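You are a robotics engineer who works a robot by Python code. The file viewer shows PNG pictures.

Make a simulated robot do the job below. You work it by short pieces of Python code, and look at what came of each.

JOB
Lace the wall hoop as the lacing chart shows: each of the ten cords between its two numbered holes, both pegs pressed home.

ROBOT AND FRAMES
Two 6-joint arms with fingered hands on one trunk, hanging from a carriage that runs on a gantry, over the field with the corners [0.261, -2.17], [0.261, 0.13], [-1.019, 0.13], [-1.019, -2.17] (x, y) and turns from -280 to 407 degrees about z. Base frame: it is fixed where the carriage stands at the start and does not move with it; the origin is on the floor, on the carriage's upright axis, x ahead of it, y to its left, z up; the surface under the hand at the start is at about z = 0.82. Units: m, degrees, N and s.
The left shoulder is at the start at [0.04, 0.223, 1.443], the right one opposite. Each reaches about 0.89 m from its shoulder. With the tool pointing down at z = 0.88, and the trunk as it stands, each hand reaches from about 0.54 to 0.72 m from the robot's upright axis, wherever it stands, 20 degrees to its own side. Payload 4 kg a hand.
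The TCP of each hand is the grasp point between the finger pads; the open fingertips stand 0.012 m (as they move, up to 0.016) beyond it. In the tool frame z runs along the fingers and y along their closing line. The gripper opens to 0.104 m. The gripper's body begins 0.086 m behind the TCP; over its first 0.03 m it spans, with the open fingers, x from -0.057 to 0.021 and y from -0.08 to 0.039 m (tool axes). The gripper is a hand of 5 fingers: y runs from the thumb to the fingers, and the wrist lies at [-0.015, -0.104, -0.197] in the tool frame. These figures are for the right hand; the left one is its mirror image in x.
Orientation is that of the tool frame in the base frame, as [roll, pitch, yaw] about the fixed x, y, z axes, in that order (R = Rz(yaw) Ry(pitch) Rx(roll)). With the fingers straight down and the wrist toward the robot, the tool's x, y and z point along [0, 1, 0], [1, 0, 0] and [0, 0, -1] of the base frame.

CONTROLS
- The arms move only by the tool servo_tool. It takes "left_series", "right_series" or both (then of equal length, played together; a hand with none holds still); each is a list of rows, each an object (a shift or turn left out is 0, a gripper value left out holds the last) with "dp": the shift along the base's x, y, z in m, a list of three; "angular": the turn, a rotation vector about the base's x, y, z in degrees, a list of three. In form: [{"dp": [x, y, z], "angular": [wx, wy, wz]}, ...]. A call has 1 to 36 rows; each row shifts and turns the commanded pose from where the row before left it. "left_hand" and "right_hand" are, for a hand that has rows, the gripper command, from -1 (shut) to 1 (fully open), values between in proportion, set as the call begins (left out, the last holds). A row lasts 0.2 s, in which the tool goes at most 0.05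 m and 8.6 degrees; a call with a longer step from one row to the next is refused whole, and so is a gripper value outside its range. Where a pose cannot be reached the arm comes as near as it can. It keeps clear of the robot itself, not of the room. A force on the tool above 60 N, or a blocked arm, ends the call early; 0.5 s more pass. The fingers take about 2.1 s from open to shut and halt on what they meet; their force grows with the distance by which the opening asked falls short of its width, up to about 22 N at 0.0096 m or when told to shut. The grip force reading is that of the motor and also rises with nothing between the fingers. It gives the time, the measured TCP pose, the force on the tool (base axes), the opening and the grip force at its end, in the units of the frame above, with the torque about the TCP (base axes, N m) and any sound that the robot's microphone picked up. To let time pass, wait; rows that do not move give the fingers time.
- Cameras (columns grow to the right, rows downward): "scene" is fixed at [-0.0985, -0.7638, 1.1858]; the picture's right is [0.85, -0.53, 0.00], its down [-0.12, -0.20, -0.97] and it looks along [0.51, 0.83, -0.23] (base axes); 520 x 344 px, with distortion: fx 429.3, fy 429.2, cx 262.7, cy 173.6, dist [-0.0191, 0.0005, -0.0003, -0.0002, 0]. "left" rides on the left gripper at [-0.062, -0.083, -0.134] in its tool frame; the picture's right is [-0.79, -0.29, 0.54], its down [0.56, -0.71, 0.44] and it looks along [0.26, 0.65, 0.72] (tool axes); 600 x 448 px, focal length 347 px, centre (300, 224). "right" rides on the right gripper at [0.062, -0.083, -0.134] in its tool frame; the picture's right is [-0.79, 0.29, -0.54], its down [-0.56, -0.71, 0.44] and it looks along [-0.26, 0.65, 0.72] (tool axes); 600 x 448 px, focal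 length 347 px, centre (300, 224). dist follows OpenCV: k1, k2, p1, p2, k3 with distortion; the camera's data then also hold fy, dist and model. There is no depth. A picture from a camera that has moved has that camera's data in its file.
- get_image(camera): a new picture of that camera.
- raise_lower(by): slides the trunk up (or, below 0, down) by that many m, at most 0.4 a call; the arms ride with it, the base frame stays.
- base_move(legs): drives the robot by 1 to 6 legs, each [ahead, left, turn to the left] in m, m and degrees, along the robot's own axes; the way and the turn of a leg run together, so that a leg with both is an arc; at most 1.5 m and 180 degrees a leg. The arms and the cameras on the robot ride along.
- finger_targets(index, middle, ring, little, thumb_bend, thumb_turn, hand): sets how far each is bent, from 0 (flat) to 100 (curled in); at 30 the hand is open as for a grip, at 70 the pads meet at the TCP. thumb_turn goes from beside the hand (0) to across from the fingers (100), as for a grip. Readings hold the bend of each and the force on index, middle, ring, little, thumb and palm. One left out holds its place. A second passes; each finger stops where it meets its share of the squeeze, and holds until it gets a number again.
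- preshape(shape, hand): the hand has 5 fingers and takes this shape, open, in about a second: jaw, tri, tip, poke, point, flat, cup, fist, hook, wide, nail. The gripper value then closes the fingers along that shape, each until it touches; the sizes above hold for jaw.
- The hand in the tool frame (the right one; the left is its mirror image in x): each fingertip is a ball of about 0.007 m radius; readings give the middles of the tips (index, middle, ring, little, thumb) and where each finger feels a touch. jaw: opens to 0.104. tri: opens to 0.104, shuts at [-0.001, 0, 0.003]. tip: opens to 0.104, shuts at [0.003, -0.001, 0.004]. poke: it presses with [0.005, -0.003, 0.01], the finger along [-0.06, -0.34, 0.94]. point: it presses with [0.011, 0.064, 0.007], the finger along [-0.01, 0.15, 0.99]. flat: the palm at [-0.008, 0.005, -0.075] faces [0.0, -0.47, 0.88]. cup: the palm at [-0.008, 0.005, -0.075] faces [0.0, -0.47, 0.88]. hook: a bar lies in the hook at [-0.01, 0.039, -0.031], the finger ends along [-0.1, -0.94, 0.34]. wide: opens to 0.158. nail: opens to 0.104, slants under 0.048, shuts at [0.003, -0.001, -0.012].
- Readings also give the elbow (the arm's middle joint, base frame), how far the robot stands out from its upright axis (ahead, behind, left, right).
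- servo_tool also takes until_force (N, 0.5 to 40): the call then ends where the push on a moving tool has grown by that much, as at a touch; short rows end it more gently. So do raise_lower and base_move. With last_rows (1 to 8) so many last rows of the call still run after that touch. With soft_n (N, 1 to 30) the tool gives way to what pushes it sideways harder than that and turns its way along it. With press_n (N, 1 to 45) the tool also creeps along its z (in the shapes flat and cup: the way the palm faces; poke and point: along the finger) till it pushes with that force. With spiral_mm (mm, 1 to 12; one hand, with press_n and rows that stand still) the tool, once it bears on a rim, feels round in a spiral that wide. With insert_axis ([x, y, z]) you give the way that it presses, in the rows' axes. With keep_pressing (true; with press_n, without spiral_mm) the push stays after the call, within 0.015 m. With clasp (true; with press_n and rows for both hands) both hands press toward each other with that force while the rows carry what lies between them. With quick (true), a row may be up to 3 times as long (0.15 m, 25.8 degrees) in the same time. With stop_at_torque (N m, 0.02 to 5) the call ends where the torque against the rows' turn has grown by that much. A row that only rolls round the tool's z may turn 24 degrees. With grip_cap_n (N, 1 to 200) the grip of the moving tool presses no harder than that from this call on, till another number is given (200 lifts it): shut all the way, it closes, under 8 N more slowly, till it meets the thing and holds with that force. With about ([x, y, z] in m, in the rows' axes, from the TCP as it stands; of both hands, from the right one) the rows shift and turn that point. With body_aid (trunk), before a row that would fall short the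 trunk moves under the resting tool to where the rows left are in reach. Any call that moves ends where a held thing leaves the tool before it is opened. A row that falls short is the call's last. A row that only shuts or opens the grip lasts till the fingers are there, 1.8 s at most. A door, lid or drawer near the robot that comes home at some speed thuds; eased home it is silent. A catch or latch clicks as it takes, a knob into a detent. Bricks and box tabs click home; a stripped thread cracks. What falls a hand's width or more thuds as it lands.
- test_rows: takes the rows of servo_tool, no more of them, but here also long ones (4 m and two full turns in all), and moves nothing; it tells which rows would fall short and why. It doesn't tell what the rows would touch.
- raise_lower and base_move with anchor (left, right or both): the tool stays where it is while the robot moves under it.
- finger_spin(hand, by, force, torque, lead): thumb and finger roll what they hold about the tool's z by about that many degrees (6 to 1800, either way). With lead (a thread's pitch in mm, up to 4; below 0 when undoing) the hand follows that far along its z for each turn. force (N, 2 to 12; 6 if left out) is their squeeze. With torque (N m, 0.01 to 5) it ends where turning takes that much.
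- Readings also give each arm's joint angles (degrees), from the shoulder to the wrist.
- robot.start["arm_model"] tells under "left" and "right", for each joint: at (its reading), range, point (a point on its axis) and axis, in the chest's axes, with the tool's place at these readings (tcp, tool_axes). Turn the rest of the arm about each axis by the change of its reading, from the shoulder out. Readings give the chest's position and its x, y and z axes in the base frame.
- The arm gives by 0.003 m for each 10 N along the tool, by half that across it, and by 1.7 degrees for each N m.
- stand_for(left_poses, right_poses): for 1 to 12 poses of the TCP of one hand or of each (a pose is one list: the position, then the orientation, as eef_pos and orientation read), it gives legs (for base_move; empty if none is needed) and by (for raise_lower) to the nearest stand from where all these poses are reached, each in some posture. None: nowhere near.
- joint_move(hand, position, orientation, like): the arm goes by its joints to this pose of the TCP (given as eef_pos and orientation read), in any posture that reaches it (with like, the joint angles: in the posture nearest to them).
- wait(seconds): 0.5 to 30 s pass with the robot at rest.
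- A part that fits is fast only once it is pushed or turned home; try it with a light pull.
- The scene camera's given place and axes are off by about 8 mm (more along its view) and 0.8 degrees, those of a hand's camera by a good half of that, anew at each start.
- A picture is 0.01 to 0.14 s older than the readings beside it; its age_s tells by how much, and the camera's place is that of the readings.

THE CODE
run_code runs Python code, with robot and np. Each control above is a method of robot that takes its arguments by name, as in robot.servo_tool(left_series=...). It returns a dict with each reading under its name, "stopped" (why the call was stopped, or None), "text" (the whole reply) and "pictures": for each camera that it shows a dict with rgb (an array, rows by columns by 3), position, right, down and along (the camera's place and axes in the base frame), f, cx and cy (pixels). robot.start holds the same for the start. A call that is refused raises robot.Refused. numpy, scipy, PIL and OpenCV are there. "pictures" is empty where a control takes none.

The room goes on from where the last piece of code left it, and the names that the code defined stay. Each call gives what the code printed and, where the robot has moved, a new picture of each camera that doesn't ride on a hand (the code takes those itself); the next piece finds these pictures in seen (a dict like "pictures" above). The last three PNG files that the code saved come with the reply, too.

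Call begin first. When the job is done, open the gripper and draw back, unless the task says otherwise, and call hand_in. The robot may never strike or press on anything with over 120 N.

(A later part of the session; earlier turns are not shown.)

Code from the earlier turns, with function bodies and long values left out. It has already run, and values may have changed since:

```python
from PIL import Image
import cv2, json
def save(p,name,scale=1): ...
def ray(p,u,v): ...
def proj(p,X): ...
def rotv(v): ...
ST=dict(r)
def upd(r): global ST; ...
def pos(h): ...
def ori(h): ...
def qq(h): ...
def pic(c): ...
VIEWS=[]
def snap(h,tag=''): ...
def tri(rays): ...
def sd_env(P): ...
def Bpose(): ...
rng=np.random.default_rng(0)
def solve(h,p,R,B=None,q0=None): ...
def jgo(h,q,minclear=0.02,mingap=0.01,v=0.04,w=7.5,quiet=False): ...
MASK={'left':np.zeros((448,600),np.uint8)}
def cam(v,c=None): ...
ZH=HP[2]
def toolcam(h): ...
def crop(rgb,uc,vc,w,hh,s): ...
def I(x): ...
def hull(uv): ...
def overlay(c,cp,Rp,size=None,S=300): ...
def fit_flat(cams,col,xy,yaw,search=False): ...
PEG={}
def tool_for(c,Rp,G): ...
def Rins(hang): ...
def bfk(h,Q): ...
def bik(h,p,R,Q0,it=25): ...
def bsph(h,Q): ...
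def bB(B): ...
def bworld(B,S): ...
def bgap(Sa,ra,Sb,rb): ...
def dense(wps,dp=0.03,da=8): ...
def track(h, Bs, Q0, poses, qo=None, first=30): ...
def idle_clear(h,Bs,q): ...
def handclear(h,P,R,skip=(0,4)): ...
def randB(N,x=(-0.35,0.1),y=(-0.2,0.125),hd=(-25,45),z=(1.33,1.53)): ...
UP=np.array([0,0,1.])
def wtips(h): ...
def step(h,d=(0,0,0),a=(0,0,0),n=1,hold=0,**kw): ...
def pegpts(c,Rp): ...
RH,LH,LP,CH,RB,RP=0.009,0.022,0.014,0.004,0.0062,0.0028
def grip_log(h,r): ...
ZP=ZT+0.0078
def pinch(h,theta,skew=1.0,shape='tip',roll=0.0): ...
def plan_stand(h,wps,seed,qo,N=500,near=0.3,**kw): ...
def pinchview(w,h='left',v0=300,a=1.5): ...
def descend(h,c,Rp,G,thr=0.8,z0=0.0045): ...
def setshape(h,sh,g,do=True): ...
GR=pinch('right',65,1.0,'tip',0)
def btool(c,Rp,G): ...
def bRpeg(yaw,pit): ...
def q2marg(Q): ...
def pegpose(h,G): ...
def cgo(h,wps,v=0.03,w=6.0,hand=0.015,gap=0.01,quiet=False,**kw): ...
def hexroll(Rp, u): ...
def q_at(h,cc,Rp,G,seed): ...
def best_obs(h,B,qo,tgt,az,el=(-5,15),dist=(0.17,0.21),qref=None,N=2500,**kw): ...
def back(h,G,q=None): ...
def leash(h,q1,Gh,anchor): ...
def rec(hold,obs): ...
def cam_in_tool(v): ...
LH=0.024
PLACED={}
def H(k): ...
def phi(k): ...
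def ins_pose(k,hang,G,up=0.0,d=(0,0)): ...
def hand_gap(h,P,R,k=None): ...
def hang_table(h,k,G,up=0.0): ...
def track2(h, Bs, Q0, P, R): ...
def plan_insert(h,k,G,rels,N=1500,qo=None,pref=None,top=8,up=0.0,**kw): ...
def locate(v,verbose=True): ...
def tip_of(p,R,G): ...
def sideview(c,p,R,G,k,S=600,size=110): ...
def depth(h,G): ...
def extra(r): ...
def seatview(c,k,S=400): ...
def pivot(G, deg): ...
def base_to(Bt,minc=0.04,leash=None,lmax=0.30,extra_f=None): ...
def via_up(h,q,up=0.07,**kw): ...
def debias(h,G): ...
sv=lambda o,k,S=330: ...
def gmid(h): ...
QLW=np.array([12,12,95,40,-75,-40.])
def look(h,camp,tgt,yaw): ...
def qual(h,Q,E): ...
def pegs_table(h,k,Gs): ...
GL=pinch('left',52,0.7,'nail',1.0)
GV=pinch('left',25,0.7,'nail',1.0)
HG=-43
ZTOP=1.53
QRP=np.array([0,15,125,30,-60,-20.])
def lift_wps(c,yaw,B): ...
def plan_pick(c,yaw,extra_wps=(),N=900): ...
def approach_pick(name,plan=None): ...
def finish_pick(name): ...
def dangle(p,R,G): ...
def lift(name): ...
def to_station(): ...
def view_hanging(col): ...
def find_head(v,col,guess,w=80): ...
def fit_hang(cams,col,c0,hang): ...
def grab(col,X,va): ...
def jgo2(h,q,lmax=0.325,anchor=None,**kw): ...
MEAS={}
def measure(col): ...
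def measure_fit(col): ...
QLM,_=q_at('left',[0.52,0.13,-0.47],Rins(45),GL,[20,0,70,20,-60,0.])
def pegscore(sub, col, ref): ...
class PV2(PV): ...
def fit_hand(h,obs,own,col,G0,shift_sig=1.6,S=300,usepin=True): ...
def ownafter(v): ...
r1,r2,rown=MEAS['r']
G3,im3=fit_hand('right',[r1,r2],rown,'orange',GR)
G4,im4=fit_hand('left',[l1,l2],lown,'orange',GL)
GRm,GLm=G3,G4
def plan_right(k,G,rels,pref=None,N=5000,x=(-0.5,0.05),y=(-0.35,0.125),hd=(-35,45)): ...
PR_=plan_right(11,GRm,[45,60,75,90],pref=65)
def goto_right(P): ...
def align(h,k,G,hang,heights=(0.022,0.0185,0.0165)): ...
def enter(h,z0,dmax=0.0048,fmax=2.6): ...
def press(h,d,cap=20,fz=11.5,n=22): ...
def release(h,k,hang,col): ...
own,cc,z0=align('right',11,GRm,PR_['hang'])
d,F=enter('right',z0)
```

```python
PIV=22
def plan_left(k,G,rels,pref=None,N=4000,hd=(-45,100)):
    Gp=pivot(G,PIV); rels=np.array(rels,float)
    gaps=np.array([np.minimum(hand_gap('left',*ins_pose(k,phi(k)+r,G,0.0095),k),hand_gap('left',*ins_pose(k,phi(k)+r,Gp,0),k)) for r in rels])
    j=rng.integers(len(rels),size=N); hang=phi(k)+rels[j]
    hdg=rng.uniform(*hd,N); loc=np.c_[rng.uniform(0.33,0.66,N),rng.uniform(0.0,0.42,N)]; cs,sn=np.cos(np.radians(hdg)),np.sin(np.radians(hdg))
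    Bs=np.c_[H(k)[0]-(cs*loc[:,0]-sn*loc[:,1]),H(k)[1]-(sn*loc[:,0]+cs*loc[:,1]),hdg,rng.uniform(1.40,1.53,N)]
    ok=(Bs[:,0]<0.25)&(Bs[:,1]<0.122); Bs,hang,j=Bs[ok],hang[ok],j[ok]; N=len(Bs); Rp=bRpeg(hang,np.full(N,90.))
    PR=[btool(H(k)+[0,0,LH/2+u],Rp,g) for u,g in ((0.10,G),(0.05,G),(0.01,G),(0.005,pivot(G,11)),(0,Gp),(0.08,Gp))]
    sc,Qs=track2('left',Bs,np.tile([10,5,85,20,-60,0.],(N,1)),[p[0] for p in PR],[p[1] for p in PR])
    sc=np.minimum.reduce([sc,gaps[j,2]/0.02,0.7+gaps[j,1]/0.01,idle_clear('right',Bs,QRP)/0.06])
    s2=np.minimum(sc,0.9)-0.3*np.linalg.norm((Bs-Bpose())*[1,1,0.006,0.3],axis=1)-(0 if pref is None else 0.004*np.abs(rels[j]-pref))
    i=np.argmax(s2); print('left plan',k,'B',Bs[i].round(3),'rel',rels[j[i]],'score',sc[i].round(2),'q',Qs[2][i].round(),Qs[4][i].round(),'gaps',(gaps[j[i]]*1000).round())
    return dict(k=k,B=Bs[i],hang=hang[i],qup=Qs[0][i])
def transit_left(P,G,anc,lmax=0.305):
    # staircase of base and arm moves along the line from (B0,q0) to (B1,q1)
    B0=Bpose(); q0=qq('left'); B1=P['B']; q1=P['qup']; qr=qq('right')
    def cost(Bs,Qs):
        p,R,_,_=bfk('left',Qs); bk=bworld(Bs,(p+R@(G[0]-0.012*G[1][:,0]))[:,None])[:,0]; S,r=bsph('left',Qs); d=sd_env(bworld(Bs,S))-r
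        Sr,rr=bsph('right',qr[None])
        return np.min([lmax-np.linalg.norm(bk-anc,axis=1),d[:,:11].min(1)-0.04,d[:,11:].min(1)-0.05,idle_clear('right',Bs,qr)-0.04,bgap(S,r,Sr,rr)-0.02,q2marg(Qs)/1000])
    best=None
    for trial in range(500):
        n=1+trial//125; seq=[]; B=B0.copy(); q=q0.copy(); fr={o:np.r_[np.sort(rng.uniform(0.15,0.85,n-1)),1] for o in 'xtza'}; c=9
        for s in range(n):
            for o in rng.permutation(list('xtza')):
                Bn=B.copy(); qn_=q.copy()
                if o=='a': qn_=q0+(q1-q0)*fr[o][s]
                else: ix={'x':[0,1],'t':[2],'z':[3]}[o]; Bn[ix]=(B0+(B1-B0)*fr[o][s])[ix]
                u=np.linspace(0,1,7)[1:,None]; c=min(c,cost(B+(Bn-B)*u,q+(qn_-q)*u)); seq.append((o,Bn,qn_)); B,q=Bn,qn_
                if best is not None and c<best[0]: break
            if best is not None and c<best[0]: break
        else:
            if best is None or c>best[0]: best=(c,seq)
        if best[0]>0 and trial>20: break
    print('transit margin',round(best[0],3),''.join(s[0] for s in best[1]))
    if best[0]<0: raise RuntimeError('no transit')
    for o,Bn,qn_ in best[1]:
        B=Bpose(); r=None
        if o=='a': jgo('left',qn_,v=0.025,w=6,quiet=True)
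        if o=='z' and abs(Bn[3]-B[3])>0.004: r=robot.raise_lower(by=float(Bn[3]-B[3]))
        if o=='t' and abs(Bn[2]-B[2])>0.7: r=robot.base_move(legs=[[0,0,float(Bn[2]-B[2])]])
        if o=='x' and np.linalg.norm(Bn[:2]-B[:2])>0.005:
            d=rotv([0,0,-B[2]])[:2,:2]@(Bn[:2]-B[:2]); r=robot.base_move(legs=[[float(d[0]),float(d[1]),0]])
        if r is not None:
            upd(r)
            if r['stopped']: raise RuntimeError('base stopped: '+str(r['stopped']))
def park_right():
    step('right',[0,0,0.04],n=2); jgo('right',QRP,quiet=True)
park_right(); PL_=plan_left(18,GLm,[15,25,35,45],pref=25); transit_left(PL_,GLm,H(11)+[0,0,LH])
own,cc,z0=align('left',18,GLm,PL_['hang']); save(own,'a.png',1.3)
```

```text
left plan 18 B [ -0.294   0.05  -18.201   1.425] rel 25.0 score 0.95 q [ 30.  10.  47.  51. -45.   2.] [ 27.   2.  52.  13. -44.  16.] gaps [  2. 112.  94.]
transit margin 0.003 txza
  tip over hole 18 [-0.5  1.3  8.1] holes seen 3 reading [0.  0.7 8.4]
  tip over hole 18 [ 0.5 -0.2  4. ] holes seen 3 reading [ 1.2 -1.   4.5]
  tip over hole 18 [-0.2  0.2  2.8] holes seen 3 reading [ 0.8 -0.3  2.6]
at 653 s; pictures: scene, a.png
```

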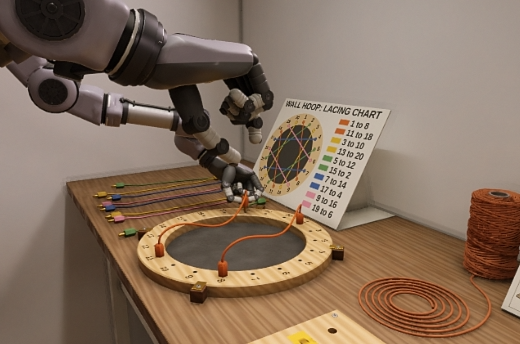

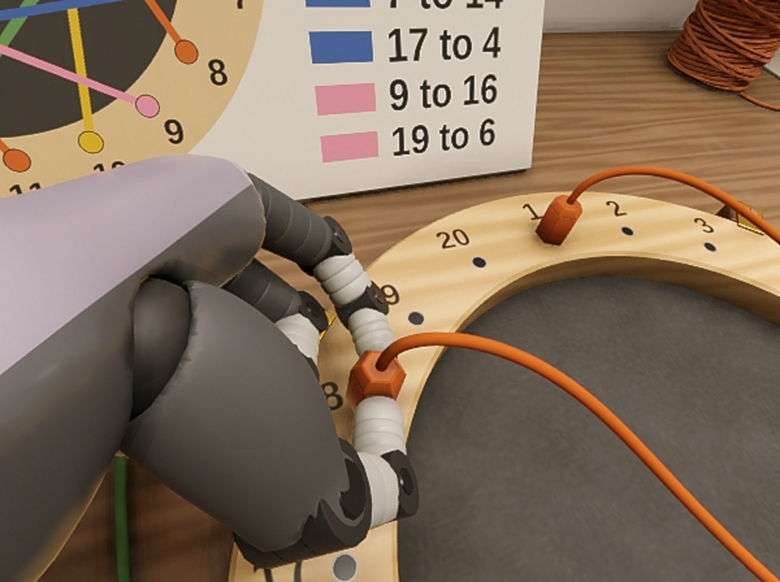

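```python
def standup(h,G,deg=PIV):
    ax=(ori(h)@G[1])[:,1]; gm=gmid(h); r=step(h,hold=1,**{h+'_hand':-1},grip_cap_n=6); log=[]; F=np.array(r[h+'_mean force'] if h+'_mean force' in r else [0,0,0.])
    for k in range(4):
        lat=np.clip(F[:2]*0.0003,-0.0006,0.0006)*(np.linalg.norm(F[:2])>0.8)
        r=step(h,[lat[0],lat[1],-0.0005],-deg/4*ax,n=2,hold=2,about=(ori(h)@gm).tolist()); F=np.array(r[h+'_mean force']); log.append(F.round(1).tolist())
        if np.linalg.norm(F)>5: raise RuntimeError(f'force while standing up {log}')
    print('  standup',log,r[h+'_finger forces'],r[h+'_grip_width']); return 0.002
def seat_left(k,G,hang,col,z0):
    d,F=enter('left',z0,dmax=0.0042)
    if d<0.0035: print('NOT ENTERED'); return None
    d+=standup('left',G); ok=press('left',d,cap=22)
    if ok: return release('left',k,hang,col)
    print('NO SNAP')
im=seat_left(18,GLm,PL_['hang'],'orange',z0)
if im is not None: Image.fromarray(im).save('a.png')
```

```text
enter [(np.float64(-0.8), [0.1, 0.0, -0.1]), (np.float64(0.7), [-0.0, 0.1, -0.2]), (np.float64(2.2), [0.5, -0.6, 0.3]), (np.float64(3.7), [1.4, -0.9, 1.4]), (np.float64(4.2), [1.5, -0.6, 1.4])] [17.9, 0.1, 0.1, 0.1, 16.3, 0.0]
  standup [[0.4, 0.2, 1.0], [1.4, -0.4, 0.5], [1.0, -0.0, 0.8], [0.3, -0.4, 1.0]] [2.6, 0.0, 0.1, 0.1, 2.2, 0.0] 0.0104
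  heard snap
  press [(np.float64(6.5), [-0.0, -0.1, 2.2]), (np.float64(7.7), [-0.1, -0.1, 1.7]), (np.float64(9.6), [1.0, -0.6, 2.2]), (np.float64(9.1), [-1.1, -0.1, 4.6]), (np.float64(9.5), [-1.0, 0.2, 4.7]), (np.float64(11.3), [-1.2, 0.2, 7.2]), (np.float64(11.3), [-1.2, -0.4, 7.2]), (np.float64(12.9), [-0.2, -0.1, 6.2]), (np.float64(13.9), [-0.6, -0.1, 6.0]), (np.float64(15.8), [0.0, -0.5, 5.8])] [20.7, 0.0, 0.0, 0.0, 20.9, 0.0]
  seated push [-0.02, -0.11, 5.95] {}
  released None None [0.0, 0.1, 0.4] {}
at 679 s; pictures: scene, a.png
```

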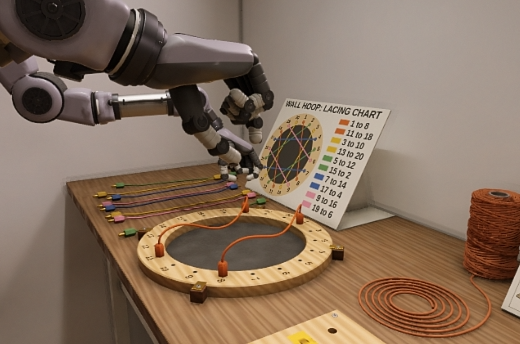

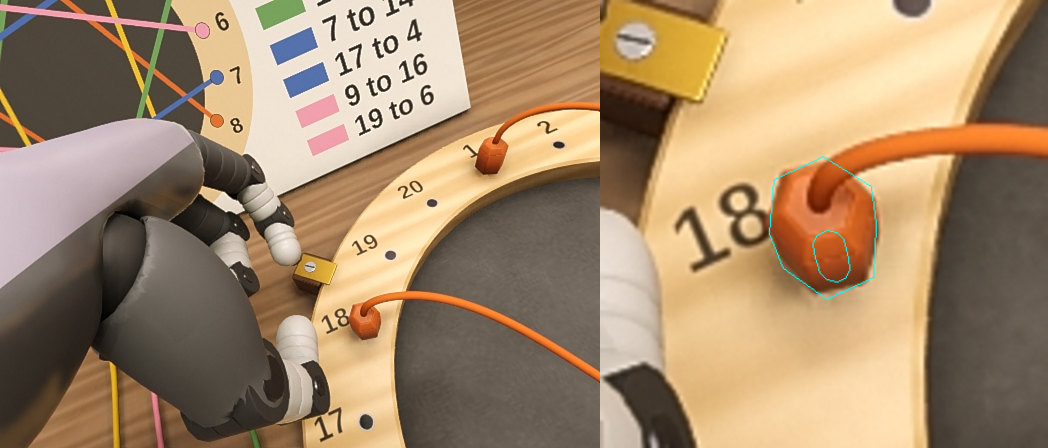

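```python
def press(h,d,cap=20,fz=11.5,n=24):
    r=step(h,hold=4,**{h+'_hand':-1},grip_cap_n=cap); F=np.array(r[h+'_mean force']); log=[]; z0=pos(h)[2]; snapd=False; after=0
    for i in range(n):
        lat=np.clip(F[:2]*0.00035,-0.001,0.001)*(np.linalg.norm(F[:2])>0.6); dz=0.0014 if (F[2]<6 and not snapd) else 0.0008 if F[2]<fz else 0
        r=step(h,[lat[0],lat[1],-dz],hold=2); F=np.array(r[h+'_mean force']); dd=d+z0-pos(h)[2]
        log.append(f"{dd*1000:.1f}:{F[2]:.1f}/{np.linalg.norm(F[:2]):.1f}"+(' '+r['heard'].upper() if r.get('heard') else ''))
        after+=snapd
        if r.get('heard') and 'snap' in r['heard']: snapd=True
        if snapd and (F[2]>9.5 or after>=4): break
        if dd>0.0185 or F[2]>16: break
    print('  press',' '.join(log),r[h+'_finger forces'])
    return snapd
def enter(h,z0,dmax=0.0048,fmax=3.0):
    d=-z0; log=[]
    while d<dmax-1e-4:
        dz=min(0.0015 if d>-0.001 else 0.002,dmax-d); r=step(h,[0,0,-dz],hold=2); d+=dz; F=np.array(r[h+'_mean force']); log.append(f"{d*1000:.1f}:{F.round(1).tolist()}")
        if np.linalg.norm(F)>fmax: break
    print('  enter',' '.join(log),r[h+'_finger forces']); return d,F
def survey(names,camp=(0.40,0.42,1.14),tgt=(0.47,0.42,0.82),B=(-0.10,0.08,0,1.46)):
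    step('left',[0,0,0.05],n=2); jgo('left',QLW,quiet=True); base_to(B)
    v=look('left',camp,tgt,0); c=cam(v); im=np.array(Image.fromarray(v['rgb']).resize((1050,784),Image.LANCZOS))
    for n in names:
        uv=proj(c,np.r_[PEG[n][0],ZP])
        if not(15<uv[0]<585 and 15<uv[1]<433) or MASK['left'][int(uv[1]),int(uv[0])]: print(n,'hidden'); continue
        xy,yaw,sc=fit_flat([c],n[:-2],*PEG[n]); print(n,xy,round(yaw,1),round(sc,1),((xy-PEG[n][0])*1000).round(1)); PEG[n]=(xy,yaw)
        for P_ in pegpts(np.r_[xy,ZP],rotv([0,0,yaw])): cv2.polylines(im,[np.round((hull(proj(c,P_))+.5)*1.75-.5).astype(np.int32)],True,(0,255,255),1)
    return im
PEG['blue1F']=(np.array([0.478,0.356]),0)
im=survey(['yellow1F','yellow2F','green1F','green2F','blue1F','blue2F','pink1F','pink2F'],camp=(0.38,0.45,1.15),tgt=(0.43,0.45,0.82)); Image.fromarray(im).save('a.png')
```

```text
base [-0.1    0.078 -0.367  1.46 ] clear 0.106
left jgo None q [ 11.6  28.6  88.9  43.6 -87.4  34.7] dq 0.3 t 688.4
yellow1F [0.4798 0.278 ] 3.7 9.2 [ 1.8 -3.2]
yellow2F hidden
green1F [0.476  0.1885] 3.5 9.8 [ 1.9 -1.4]
green2F [0.5506 0.4948] -8.9 8.4 [2.  0.8]
blue1F [0.4793 0.3536] 2.8 7.3 [ 1.3 -2.4]
blue2F [0.5163 0.4414] 1.8 7.7 [1.6 0.7]
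pink1F [0.4802 0.2491] 0.9 9.3 [ 1.7 -1.2]
pink2F [0.48  0.377] 1.1 9.0 [ 1.5 -0.3]
at 689 s; pictures: scene, a.png
```

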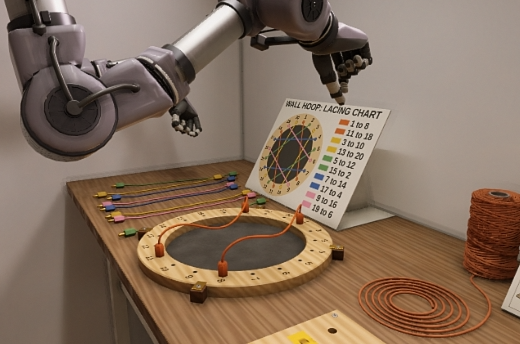

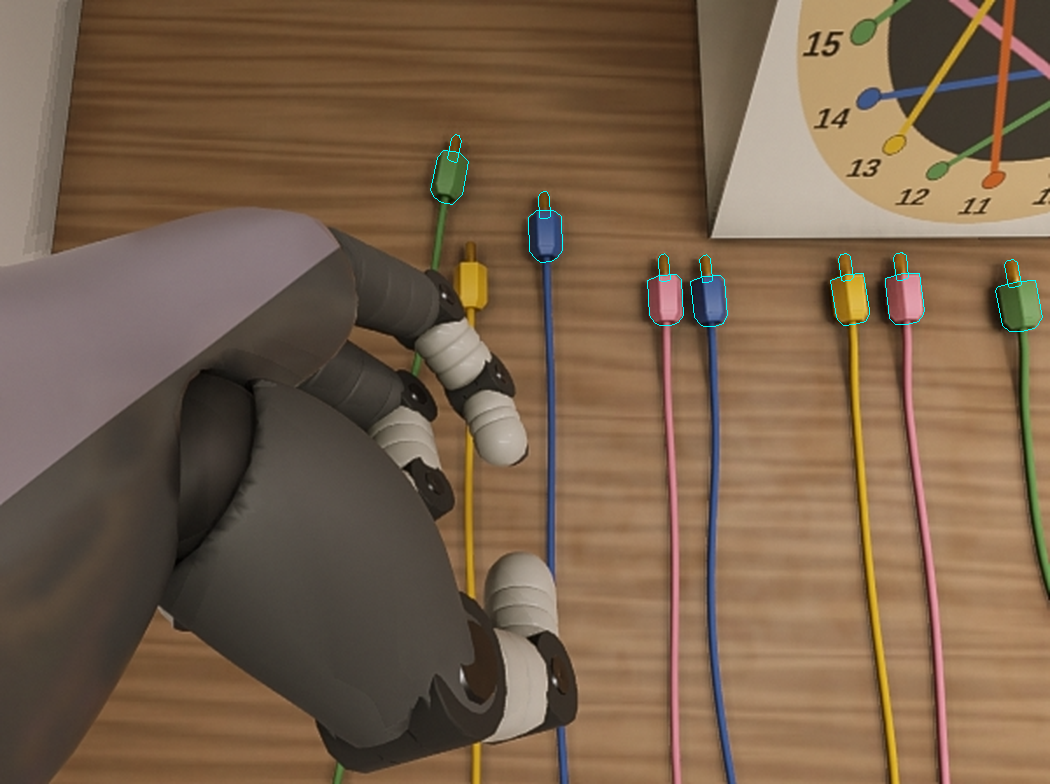

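```python
GT=pinch('left',20,1.0,'tip',2.0)
def drag(name,d,side=0.0,g0=-0.55):
    col=name[:-2]; xy,yaw=PEG[name]; c=np.r_[xy,ZP]; Rp=rotv([0,0,yaw]); c2=c+np.r_[d,0]
    Bp,q0,wps=plan_pick(c2,0)
    w=[tool_for(c+0.09*UP-[0.04,0,0],Rp,GT),tool_for(c+0.035*UP,Rp,GT),tool_for(c,Rp,GT)]
    ps=dense(w); T_=track('left',Bp[None],q0[None],ps); print('drag path',T_['score'].round(2),T_['Qs'][-1][0].round())
    if T_['score'][0]<0.35: Bp,q0,sc=plan_stand('left',w,q0,QRP,z=(1.38,1.46))
    if np.abs(qq('right')-QRP).max()>3: jgo('right',QRP,quiet=True)
    setshape('left','tip',g0); qh,e=solve('left',w[0][0]+[-0.03,0,0.07],w[0][1],Bp,q0); jgo('left',qh,quiet=True); base_to(Bp)
    cgo('left',w[:2],quiet=True,hand=0.008); upd(robot.wait(seconds=0.5)); v=snap('left'); xy,yaw,sc=fit_flat([cam(v)],col,xy,yaw); print(name,xy,round(yaw,1),round(sc,1))
    out=[overlay(cam(v),np.r_[xy,ZP],rotv([0,0,yaw]),S=448)]; Rp=rotv([0,0,yaw]); c=np.r_[xy,ZP]+side*Rp[:,1]
    r=descend('left',c,Rp,GT,z0=0.006); out.append(cv2.resize(pinchview(snap('left')),(448,448)))
    if wtips('left')[:,2].max()>0.8335: print('fingers rest on something'); return np.hstack(out)
    step('left',[0,0,0.001],hold=1); r=step('left',hold=3,left_hand=-1,grip_cap_n=3); grip_log('left',r)
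    r=step('left',np.r_[d,0]-side*Rp[:,1],n=14,hold=1,until_force=7); grip_log('left',r)
    step('left',hold=4,left_hand=-0.5); step('left',[0,0,0.04],n=4,hold=1); v=snap('left')
    xy,yaw,sc=fit_flat([cam(v)],col,xy+d*np.array([0.92,1]),yaw); print(name,xy,round(yaw,1),round(sc,1)); PEG[name]=(xy,yaw)
    return np.hstack(out+[v['rgb']])
im=drag('yellow1F',np.array([-0.048,0.014]),side=0.002); Image.fromarray(im).save('a.png')
```

```text
pick stand [-0.098 -0.002 -3.507  1.428] 0.98 0.99 [ -0.  27.  98.  62. -66. -87.] [  -2.   25.   86.   83.  -42. -128.] [  5.  59. 123.  94. -85. -16.] hand [(np.float64(0.0605), 8), (np.float64(0.0418), 18), (np.float64(0.0118), 18)]
drag path [1.36] [ 21.  15.  61.  54. -60. -97.]
base [-0.099 -0.001 -3.48   1.429] clear 0.158
yellow1F [0.4792 0.2776] 2.1 5.0
down [[0.4807, 0.2613, 0.8285], [0.4773, 0.2985, 0.8304]] [2.0, 0.0, 0.0, 0.0, 0.1, 0.0] ['left_touch: [[-0.012, 0.0303, -0.0034], -, -, -, -]']
t 708.8 w 0.0147 gf 3.0 ff [2.9, 0.1, 0.0, 0.0, 2.9, 0.0] F [0.25, -0.03, 1.34] [-0.0068  0.0123  0.0038] [ 0.0005 -0.0135  0.0033] ['left_touch: [[-0.0054, 0.0082, 0.0054], -, -, -, [-0.0021, -0.0089, 0.005]]'] None
t 712.1 w 0.0149 gf 3.3 ff [3.0, 0.0, 0.0, 0.1, 3.1, 0.1] F [-0.4, -0.6, 1.5] [-0.0068  0.0123  0.0038] [-0.0009 -0.0139  0.003 ] ['left_touch: [[-0.0051, 0.0076, 0.0042], -, -, -, [-0.0021, -0.0089, 0.0055]]'] None
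yellow1F [0.4319 0.2924] 1.1 6.3
at 715 s; pictures: scene, a.png
```

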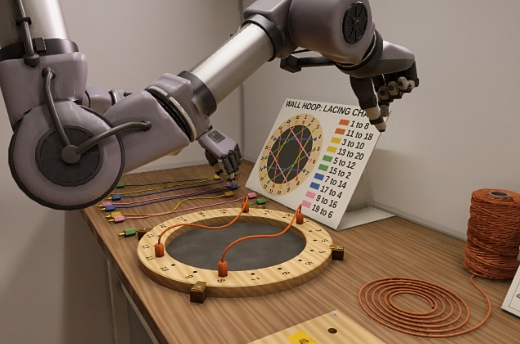

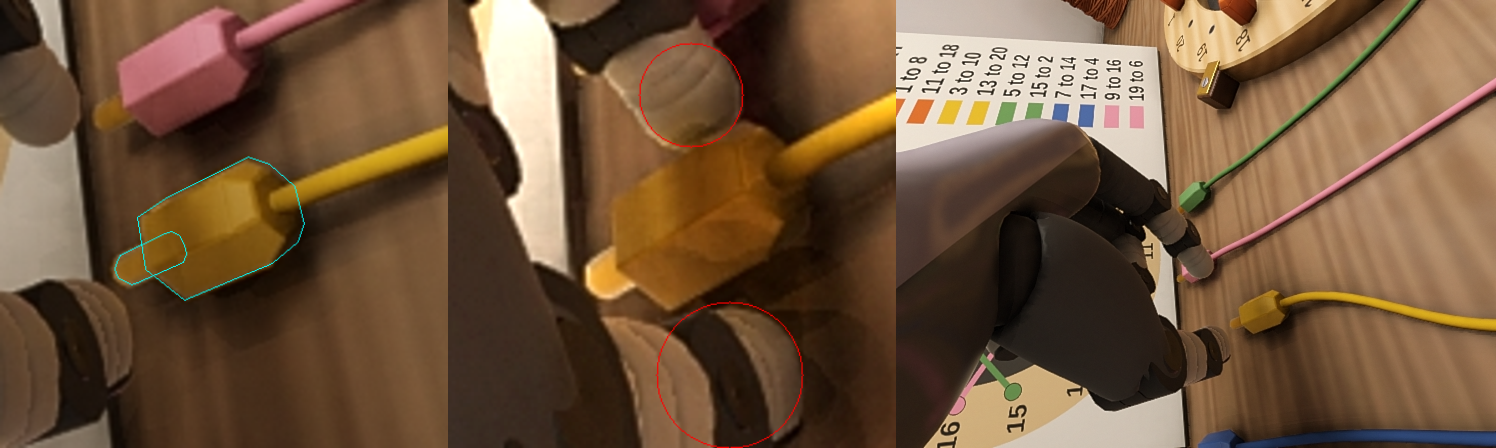

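```python
def plan_pick(c,yaw,N=900):
    Rp=rotv([0,0,yaw]); a=Rp[:,0]
    wps=[tool_for(c+0.10*UP-0.04*a,Rp,GV),tool_for(c+0.045*UP,Rp,GV),tool_for(c+0.03*UP,Rp,GL),tool_for(c,Rp,GL),tool_for(c+0.06*UP,Rp,GL)]
    Bs=randB(N,x=(-0.3,0.08),y=(-0.15,0.122),hd=(-20,35),z=(1.38,1.47)); Bs[0]=Bpose(); Bs[0,3]=min(Bs[0,3],1.47)
    ps=dense(wps,0.05,15); sc,Qs=track2('left',Bs,np.tile([10,15,75,60,-55,-100.],(N,1)),[np.tile(p,(N,1)) for p,R in ps],[np.tile(R,(N,1,1)) for p,R in ps])
    sc=np.minimum(sc,idle_clear('right',Bs,QRP)/0.06)
    B2=Bs.copy(); B2[:,3]=ZTOP; ps=dense(lift_wps(c,yaw,None),0.05,15)
    sc2,Q2=track2('left',B2,Qs[-1],[np.tile(p,(N,1)) for p,R in ps],[np.tile(R,(N,1,1)) for p,R in ps])
    s=np.minimum(sc,sc2); i=0 if s[0]>0.75 else np.argmax(s); print('pick stand',Bs[i].round(3),sc[i].round(2),sc2[i].round(2),'hand',[float(handclear('left',*w,skip=(0,1,4,5))[0]) for w in wps[1:4]])
    return Bs[i],Qs[0][i],wps
def pick_and_lift(name):
    v1,im=approach_pick(name); im2=finish_pick(name)
    Image.fromarray(np.hstack([cv2.resize(np.hstack([v1['rgb'],im]),(842,360)),im2])).save('a.png')
    if not(0.0095<ST['left_grip_width']<0.0135 and ST['left_finger forces'][0]>1.2): raise RuntimeError('grip doubtful')
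    lift(name); to_station()
def locate_hanging(col):
    cN,va,im=view_hanging(col); vl=snap('left')
    ua,ma=find_head(va,col,cN,70); ul,ml=find_head(vl,col,cN,40); X,er=tri([ray(cam(va),*ua),ray(cam(vl),*ul)]); print('hanging at',X,er,round(ma,2),round(ml,2),((X-cN)*1000).round(1))
    ims=[]
    for v,u in ((va,ua),(vl,ul)):
        x=v['rgb'].copy(); cv2.circle(x,I(u),22,(0,255,0),1); ims.append(x)
    Image.fromarray(np.hstack(ims)).save('b.png')
    if max(er)>0.004*1000 or np.linalg.norm(X-cN)>0.03: raise RuntimeError('hanging peg doubtful')
    return X,va
pick_and_lift('yellow1F'); X,va=locate_hanging('yellow')
```

```text
pick stand [-0.099 -0.001 -3.48   1.429] 0.98 0.99 hand [0.0599, 0.0388, 0.0088]
base [-0.099 -0.001 -3.48   1.429] clear 0.162
yellow1F [0.4326 0.2929] 0.6 4.7 moved mm [0.8 0.5]
down [[0.4328, 0.2738, 0.828], [0.4297, 0.3142, 0.8286]] [2.0, 0.0, 0.0, 0.1, 0.1, 0.0] ['left_touch: [[-0.0116, 0.0152, -0.005], -, -, -, -]']
t 733.8 w 0.0123 gf 3.5 ff [2.3, 0.1, 0.1, 0.0, 2.2, 0.1] F [0.8, -0.5, 0.1] [-0.0069  0.0112 -0.0121] [-0.0005 -0.0163 -0.0128] ['left_touch: [[-0.005, 0.0071, -0.0126], -, -, -, [-0.0033, -0.0101, -0.0121]]'] None
t 748.4 w 0.0115 gf 9.1 ff [7.0, 0.1, 0.0, 0.0, 7.1, 0.0] F [-0.2, -0.4, -0.2] [-0.0069  0.0112 -0.0121] [-0.0002 -0.0151 -0.0128] ['left_touch: [[-0.0038, 0.0062, -0.0107], -, -, -, [-0.002, -0.0101, -0.0116]]'] None
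base [-0.17  -0.031  0.006  1.527] clear 0.115
hanging clear 0.106 0.951
left jgo None q [  62.8  -15.1   70.3   25.1 -105.8    2.6] dq 0.8 t 761.5
base [-0.329 -0.03   0.006  1.528] clear 0.148
t 763.2 w 0.0115 gf 9.2 ff [7.2, 0.0, 0.0, 0.0, 7.2, 0.1] F [-0.4, 0.1, -0.1] [-0.0069  0.0112 -0.0121] [-0.0001 -0.0149 -0.0126] ['left_touch: [[-0.004, 0.0059, -0.0108], -, -, -, [-0.0026, -0.0084, -0.0107]]'] None
hanging at [ 0.3078 -0.0811  1.0924] [1.61, 1.61] 0.66 0.51 [  4.  -45.2  12.3]
Traceback (most recent call last):
  File "code99", line 26, in <module>
    pick_and_lift('yellow1F'); X,va=locate_hanging('yellow')
                                    ~~~~~~~~~~~~~~^^^^^^^^^^
  File "code99", line 24, in locate_hanging
    if max(er)>0.004*1000 or np.linalg.norm(X-cN)>0.03: raise RuntimeError('hanging peg doubtful')
                                                        ^^^^^^^^^^^^^^^^^^^^^^^^^^^^^^^^^^^^^^^^^^
RuntimeError: hanging peg doubtful
at 772 s; pictures: scene, a.png, b.png
```

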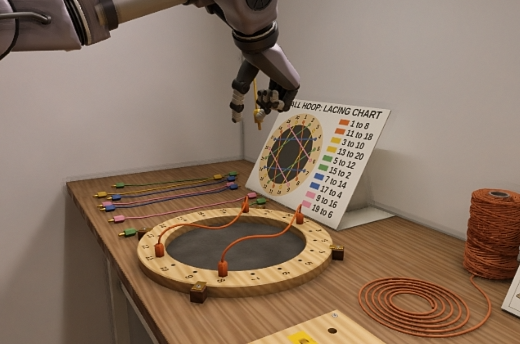

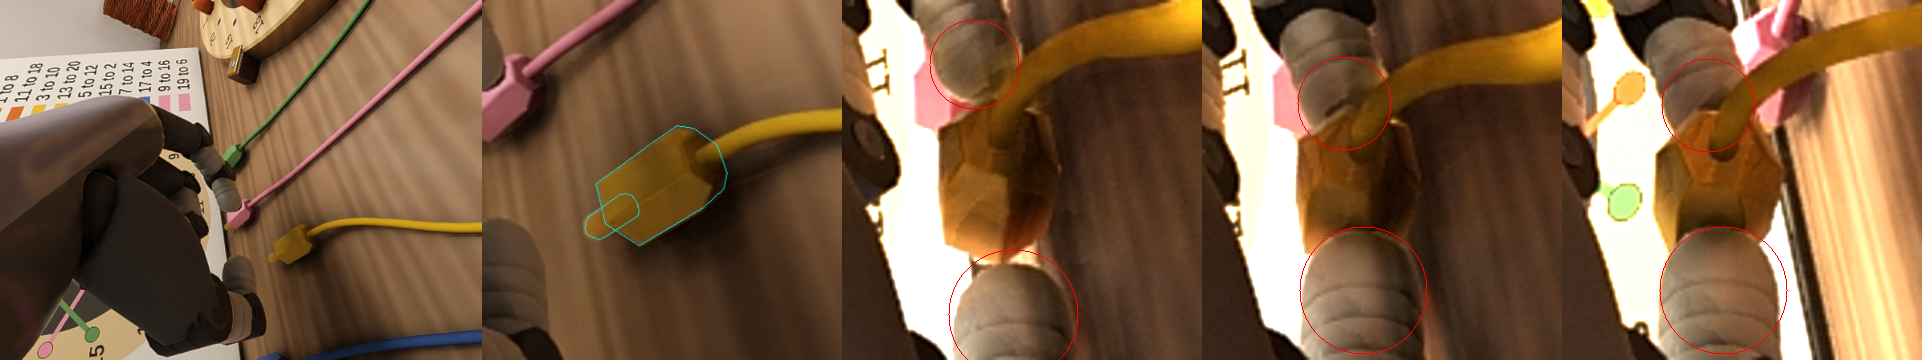

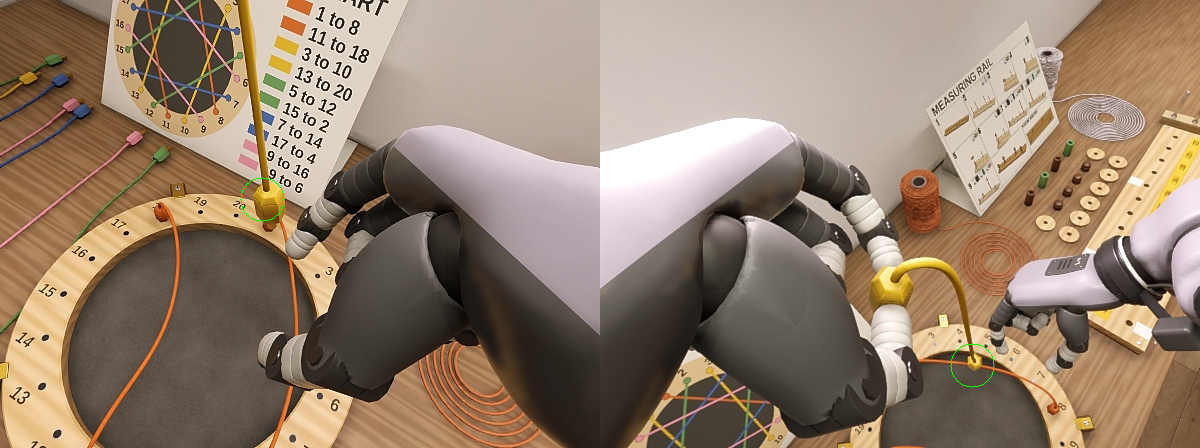

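```python
def still(col,X,n=4):
    U=[]
    for k in range(n):
        upd(robot.wait(seconds=0.7)); va=snap('right'); vl=snap('left'); ua,ma=find_head(va,col,X,70); ul,ml=find_head(vl,col,X,40); U.append(np.r_[ua,ul])
    U=np.array(U); X,er=tri([ray(cam(va),*ua),ray(cam(vl),*ul)]); print('swing px',np.ptp(U,axis=0),'at',X,er); return X,va,np.ptp(U,axis=0).max()
X,va,sw=still('yellow',X,6)
```

```text
swing px [0. 1. 0. 0.] at [ 0.2983 -0.0389  1.0935] [0.01, 0.01]
at 780 s; pictures: scene
```

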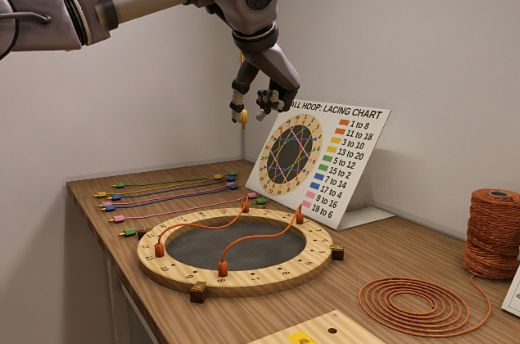

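```python
def locate_hanging(col):
    cN,va,im=view_hanging(col); upd(robot.wait(seconds=8))
    for k in range(4):
        X,va,sw=still(col,cN,3)
        if sw<=1.5: break
        upd(robot.wait(seconds=5))
    if sw>1.5 or np.linalg.norm(X-cN)>0.03: raise RuntimeError('hanging peg doubtful')
    return X,va
def grab(col,X,va,up=0.0018):
    P,R=tool_for(X,Rins(HG),GR); cgo('right',[(P-0.055*R[:,2]+0.012*Rins(HG)[:,2],R)],quiet=True); upd(robot.wait(seconds=1)); vb=snap('right')
    c_,R_,sc=fit_hang([cam(va),cam(vb)],col,X,HG); print('hang fit',((c_-X)*1000).round(1),round(sc,1),'flat off',round(hexroll(R_,Rins(HG)[:,1])))
    if np.linalg.norm(c_-X)>0.012 or sc<1.0: raise RuntimeError('hanging peg fit doubtful')
    P,R=tool_for(c_+[0,0,up],Rins(HG),GR); cgo('right',[(P-0.02*R[:,2],R),(P,R)],v=0.01,quiet=True); upd(robot.wait(seconds=0.5)); vc=snap('right')
    cs=[cam(va),cam(vb),cam(vc)]; c2,R2,sc=fit_hang(cs,col,c_,HG); off=hexroll(R2,Rins(HG)[:,1]); print('again',((c2-c_)*1000).round(1),round(sc,1),'flat off',round(off))
    out=[overlay(c,c2,R2,S=300) for c in cs]
    cc=cam(vc); c3,R3,sc3=fit_hang([cc],col,c2,HG); o,d=cc['position'],c3-cc['position']; c3=o+d*(c2[2]-o[2])/d[2]
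    tc=toolcam('right'); Rc=np.array([cc['right'],cc['down'],cc['along']]).T; Rt=np.array([tc['right'],tc['down'],tc['along']]).T
    Rw=Rc@Rt.T; pw=cc['position']-Rw@tc['position']; d=c3+[0,0,up]-(pw+Rw@GR[0]); d[2]*=0.5; print('centre by',(d*1000).round(1))
    step('right',d,hold=3,right_hand=-0.5); out.append(cv2.resize(pinchview(snap('right'),'right',a=1.1),(300,300)))
    r=step('right',hold=3,right_hand=-1,grip_cap_n=4); r=step('right',hold=3); out.append(cv2.resize(pinchview(snap('right'),'right',a=1.1),(300,300)))
    r=step('right',hold=4,right_hand=-1,grip_cap_n=14); grip_log('right',r); out.append(cv2.resize(pinchview(snap('right'),'right',a=1.1),(300,300)))
    return np.hstack(out)
def measure_fit(col):
    l1,l2,lown=MEAS['l']; r1,r2,rown=MEAS['r']
    Gl,im1=fit_hand('left',[l1,l2],lown,col,GL); Gr,im2=fit_hand('right',[r1,r2],rown,col,GR)
    return Gl,Gr,np.hstack([im1,im2])
def grab_and_measure(col,X,va):
    global GLm,GRm
    im=grab(col,X,va); Image.fromarray(im).save('b.png')
    if not(0.009<ST['right_grip_width']<0.0135 and ST['right_finger forces'][0]>4): raise RuntimeError('right grip doubtful')
    measure(col); GLm,GRm,im2=measure_fit(col); Image.fromarray(np.vstack([im,im2])).save('b.png')
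grab_and_measure('yellow',X,va)
```

```text
hang fit [-0.2  0.1 -1.3] 8.5 flat off 17
again [ 0.4  0.4 -1. ] 7.6 flat off 18
centre by [-1.1 -0.3 -1. ]
t 789.8 w 0.0099 gf 14.3 ff [12.9, 0.1, 0.0, 0.0, 12.8, 0.1] F [-0.17, -0.35, 0.17] [0.0055 0.0103 0.0042] [-0.002  -0.0123  0.0025] ['right_touch: [[0.0043, 0.0075, 0.0038], -, -, -, [-0.0001, -0.0062, 0.0031]]'] None
left in hand: d [ 0.3  1.3 -0.7] tip [0.2 0.9 0.8] tilt [-3.3 -0.7] roll 37 shifts [0.6 2.6 0.5 3. ] score [9.0, 11.3, 4.1]
right in hand: d [ 5.9 -0.4 -0.4] tip [ 5.9  0.9 -1.1] tilt [1.4 2.9] roll 26 shifts [-1.3  0.9 -1.6  3.5] score [9.7, 11.9, 2.0]
at 827 s; pictures: scene, b.png
```

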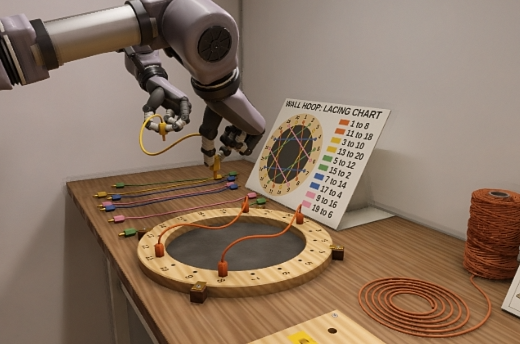

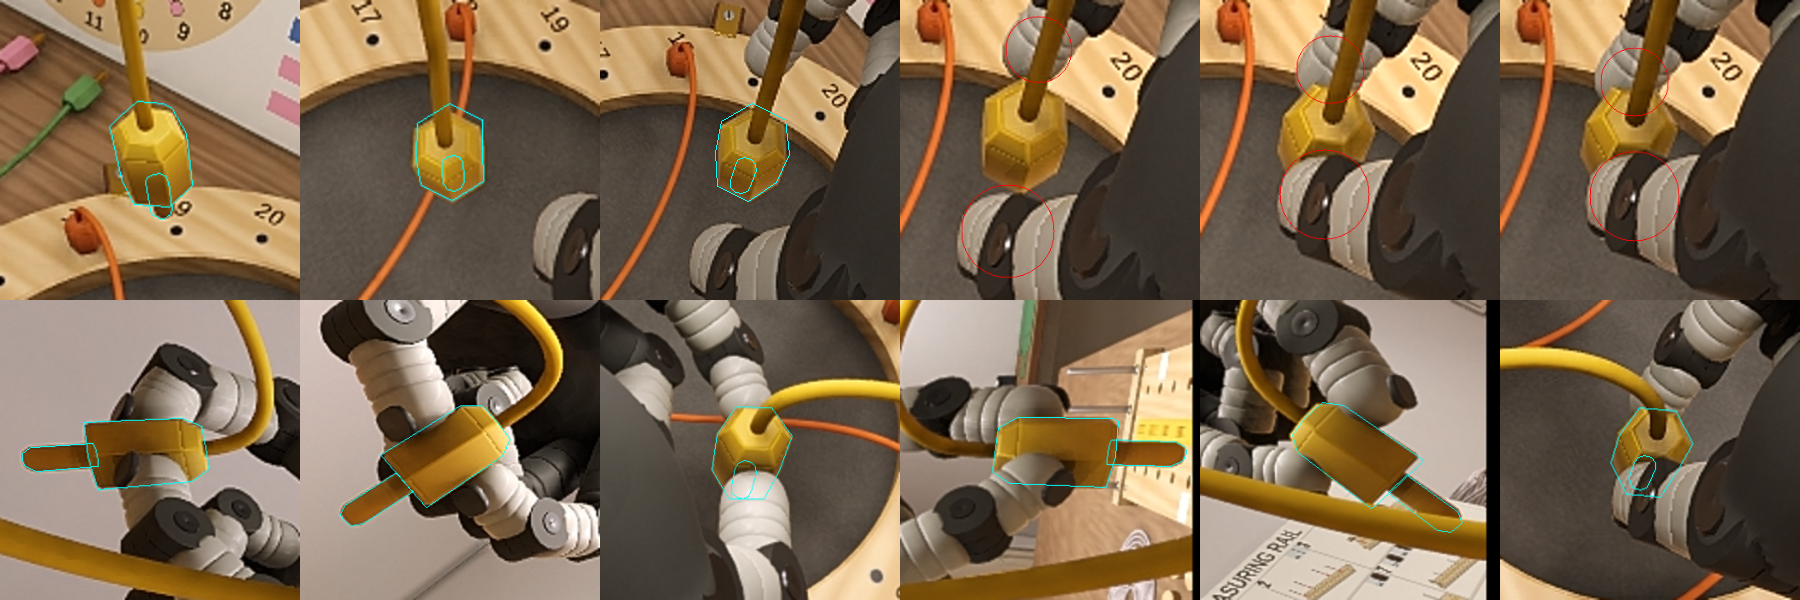

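```python
def hang_height(meas_r,Gm):
    i=meas_r['i']
    while not(VIEWS[i]['h']=='right' and abs(VIEWS[i]['tp'][2]-1.09)<0.02 and 'hp' not in VIEWS[i] and VIEWS[i]['tp'][0]>0.28): i-=1
    z=np.mean([(VIEWS[j]['tp']+VIEWS[j]['tR']@Gm[0])[2] for j in (i,i-1,i-2)])
    j=i
    while VIEWS[j]['h']!='left': j-=1
    zf=(VIEWS[j]['tp']+VIEWS[j]['tR']@GL[0])[2]; return z,zf,zf-z
print(hang_height(r1,G3),hang_height(MEAS['r'][0],GRm))
def do_right(k,col,rels,pref,**kw):
    global PR_
    PR_=plan_right(k,GRm,rels,pref=pref,**kw); goto_right(PR_); own,cc,z0=align('right',k,GRm,PR_['hang']); Image.fromarray(np.hstack([own['rgb'],snap('left')['rgb']])).save('a.png'); return z0
def seat_right(k,col,z0):
    d,F=enter('right',z0)
    if d<0.0035: print('NOT ENTERED'); return False
    if not press('right',d): print('NO SNAP'); return False
    im=release('right',k,PR_['hang'],col); Image.fromarray(np.hstack([im,snap('left')['rgb']])).save('b.png'); return True
z0=do_right(10,'yellow',[35,45,55,65],55)
```

```text
(np.float64(1.0880701858689568), np.float64(1.4026124801493183), np.float64(0.3145422942803615)) (np.float64(1.0888203928487281), np.float64(1.4031153405273193), np.float64(0.31429494767859123))
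right plan 10 B [-0.424  0.107  0.932  1.511] rel 65.0 scores 0.87 0.92 qR [ 16.  -3.  55.   6. -37.  26.] qL [ 34.  -6.  47.  40. -66. -22.] gaps [ 18.  31. 153.] n 390
other order: leash 0.335
base [-0.424  0.108  0.9    1.51 ] clear 0.103
  tip over hole 10 [ 0.  -0.1  6.9] holes seen 4 reading [0.8 1.1 6.3]
  tip over hole 10 [-0.2 -0.3  4.5] holes seen 6 reading [1.2 0.9 3.1]
  tip over hole 10 [-0.4 -0.4  2.9] holes seen 6 reading [0.1 0.9 2.4]
at 838 s; pictures: scene, a.png
```

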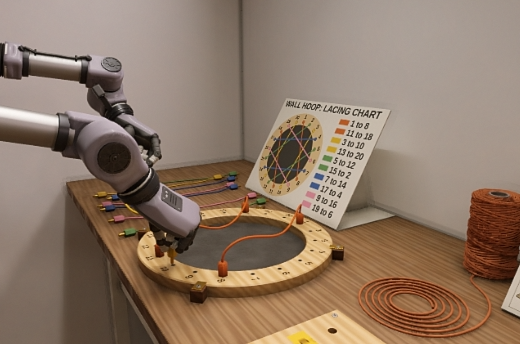

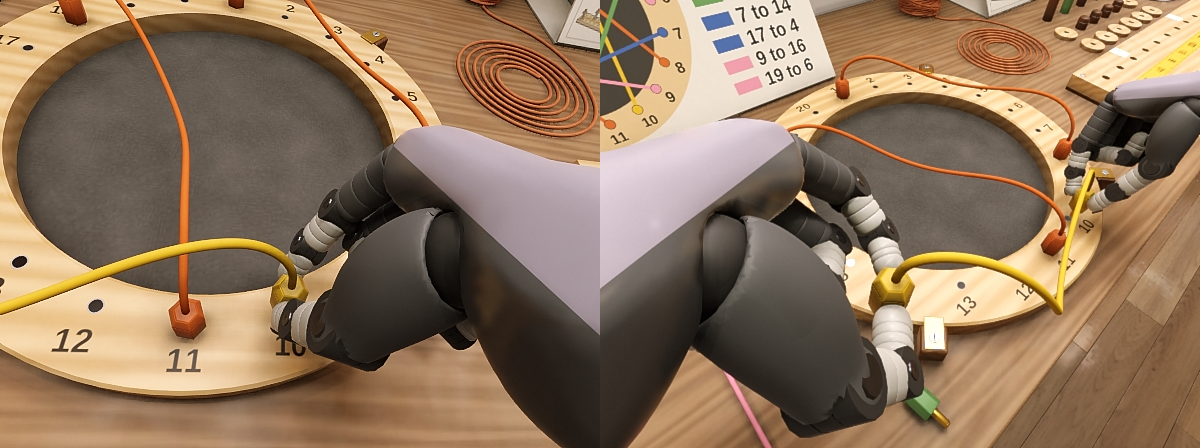

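```python
DROP=0.3144
def do_left(k,kr,rels,pref,**kw):
    global PL_
    park_right(); PL_=plan_left(k,GLm,rels,pref=pref,**kw); transit_left(PL_,GLm,H(kr)+[0,0,LH])
    own,cc,z0=align('left',k,GLm,PL_['hang']); save(own,'a.png',1.2); return z0
if seat_right(10,'yellow',z0):
    z0=do_left(3,10,[60,75,90,100],80)
```

```text
enter -0.9:[0.2, 0.0, -0.2] 0.6:[-0.2, 0.2, -0.3] 2.1:[-0.5, -0.1, 1.9] 3.6:[-1.1, 0.6, 5.1] [13.1, 0.0, 0.0, 0.0, 14.7, 0.0]
  press 3.9:6.8/1.9 4.5:8.3/1.2 4.5:8.9/1.2 4.8:10.2/0.9 5.3:9.7/1.5 8.3:7.5/0.9 8.6:8.1/1.1 8.4:9.7/0.8 8.8:9.9/1.2 8.9:9.9/0.9 8.8:11.1/1.4 10.5:11.7/1.7 10.5:11.2/1.6 12.5:9.3/2.1 13.9:10.6/1.3 14.0:9.9/1.5 14.3:11.2/0.5 14.3:11.6/0.9 14.4:11.0/0.4 15.2:13.4/1.1 15.2:13.2/0.9 15.4:13.1/1.1 15.4:11.9/0.7 15.4:11.8/0.7 [21.3, 0.0, 0.1, 0.0, 22.3, 0.1]
NO SNAP
at 861 s; pictures: scene
```

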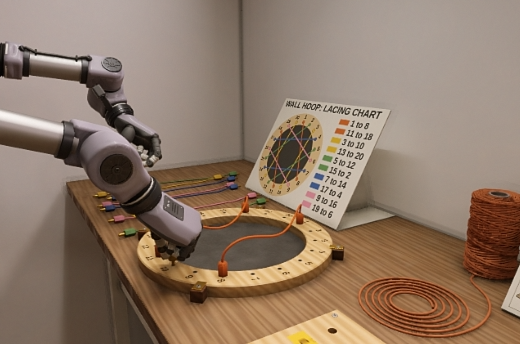

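```python
vl=snap('left'); vr=snap('right'); pl,Rl,cl,n=locate(vl); p,R,cc,n=locate(vr); print((tip_of(p,R,GRm)-H(10))*1000); grip_log('right',ST)
s=pic('scene')
Image.fromarray(np.hstack([sideview(cl,None,None,None,10,S=560,size=70),cv2.resize(crop(vr['rgb'],295,295,112,112,5)[0],(560,560)),crop(s['rgb'],172,255,70,70,8)[0]])).save('a.png')
```

```text
locate left [12, 13] med px 0.11 vs reading mm [-1.8  0.4 -0.5]
locate right [3, 5, 12, 17] med px 0.12 vs reading mm [ 1.3 -0.6  0.7]
[  3.0177   2.866  -12.3226]
t 860.8 w 0.0104 gf 20.2 ff [21.3, 0.0, 0.1, 0.0, 22.3, 0.1] F [-0.68, -0.08, 11.77] [0.0065 0.0088 0.0029] [ 0.     -0.0146  0.0027] ['right_touch: [[0.0047, 0.0062, 0.0032], -, -, -, [0.0022, -0.0089, 0.0026]]'] None
at 861 s; pictures: a.png
```

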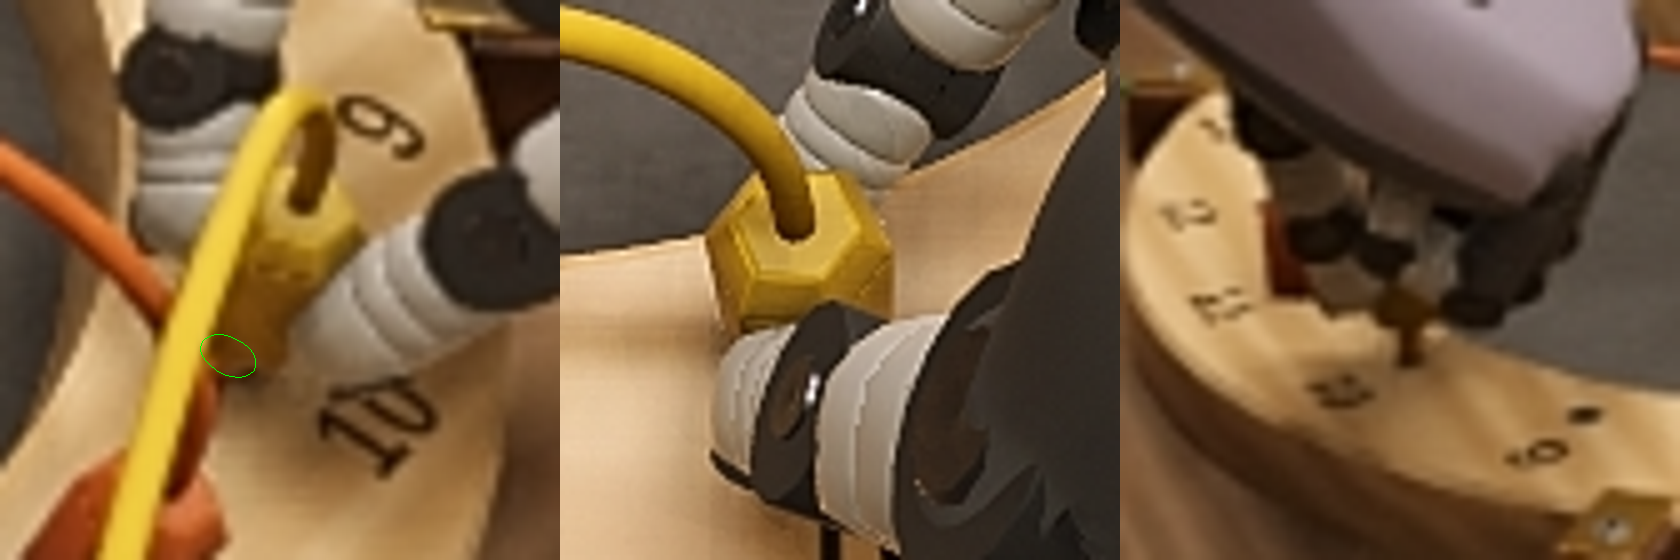

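```python
r=step('right',[0,0,0.004],n=2,hold=1); r=step('right',hold=2,right_hand=-1,grip_cap_n=12); r=step('right',[0,0,0.03],n=5,hold=1); grip_log('right',r)
r1,r2,rown=MEAS['r']
ims=[overlay(cam_in_tool(o),*GRm,S=560) for o in (r1,r2)]
ims=[crop(o['rgb'],*proj(cam_in_tool(o),GRm[0]+0.008*GRm[1][:,0]),140,140,4)[0] for o in (r1,r2)]
Image.fromarray(np.hstack(ims+[cv2.resize(r2['rgb'],(750,560))])).save('a.png')
```

```text
t 864.4 w 0.0104 gf 11.7 ff [10.7, 0.0, 0.0, 0.0, 10.7, 0.1] F [0.7, -0.1, -0.1] [0.0063 0.0108 0.0035] [ 0.0008 -0.0091  0.0017] ['right_touch: [[0.0042, 0.0066, 0.0044], -, -, -, [0.0012, -0.0078, 0.0013]]'] None
at 864 s; pictures: scene, a.png
```

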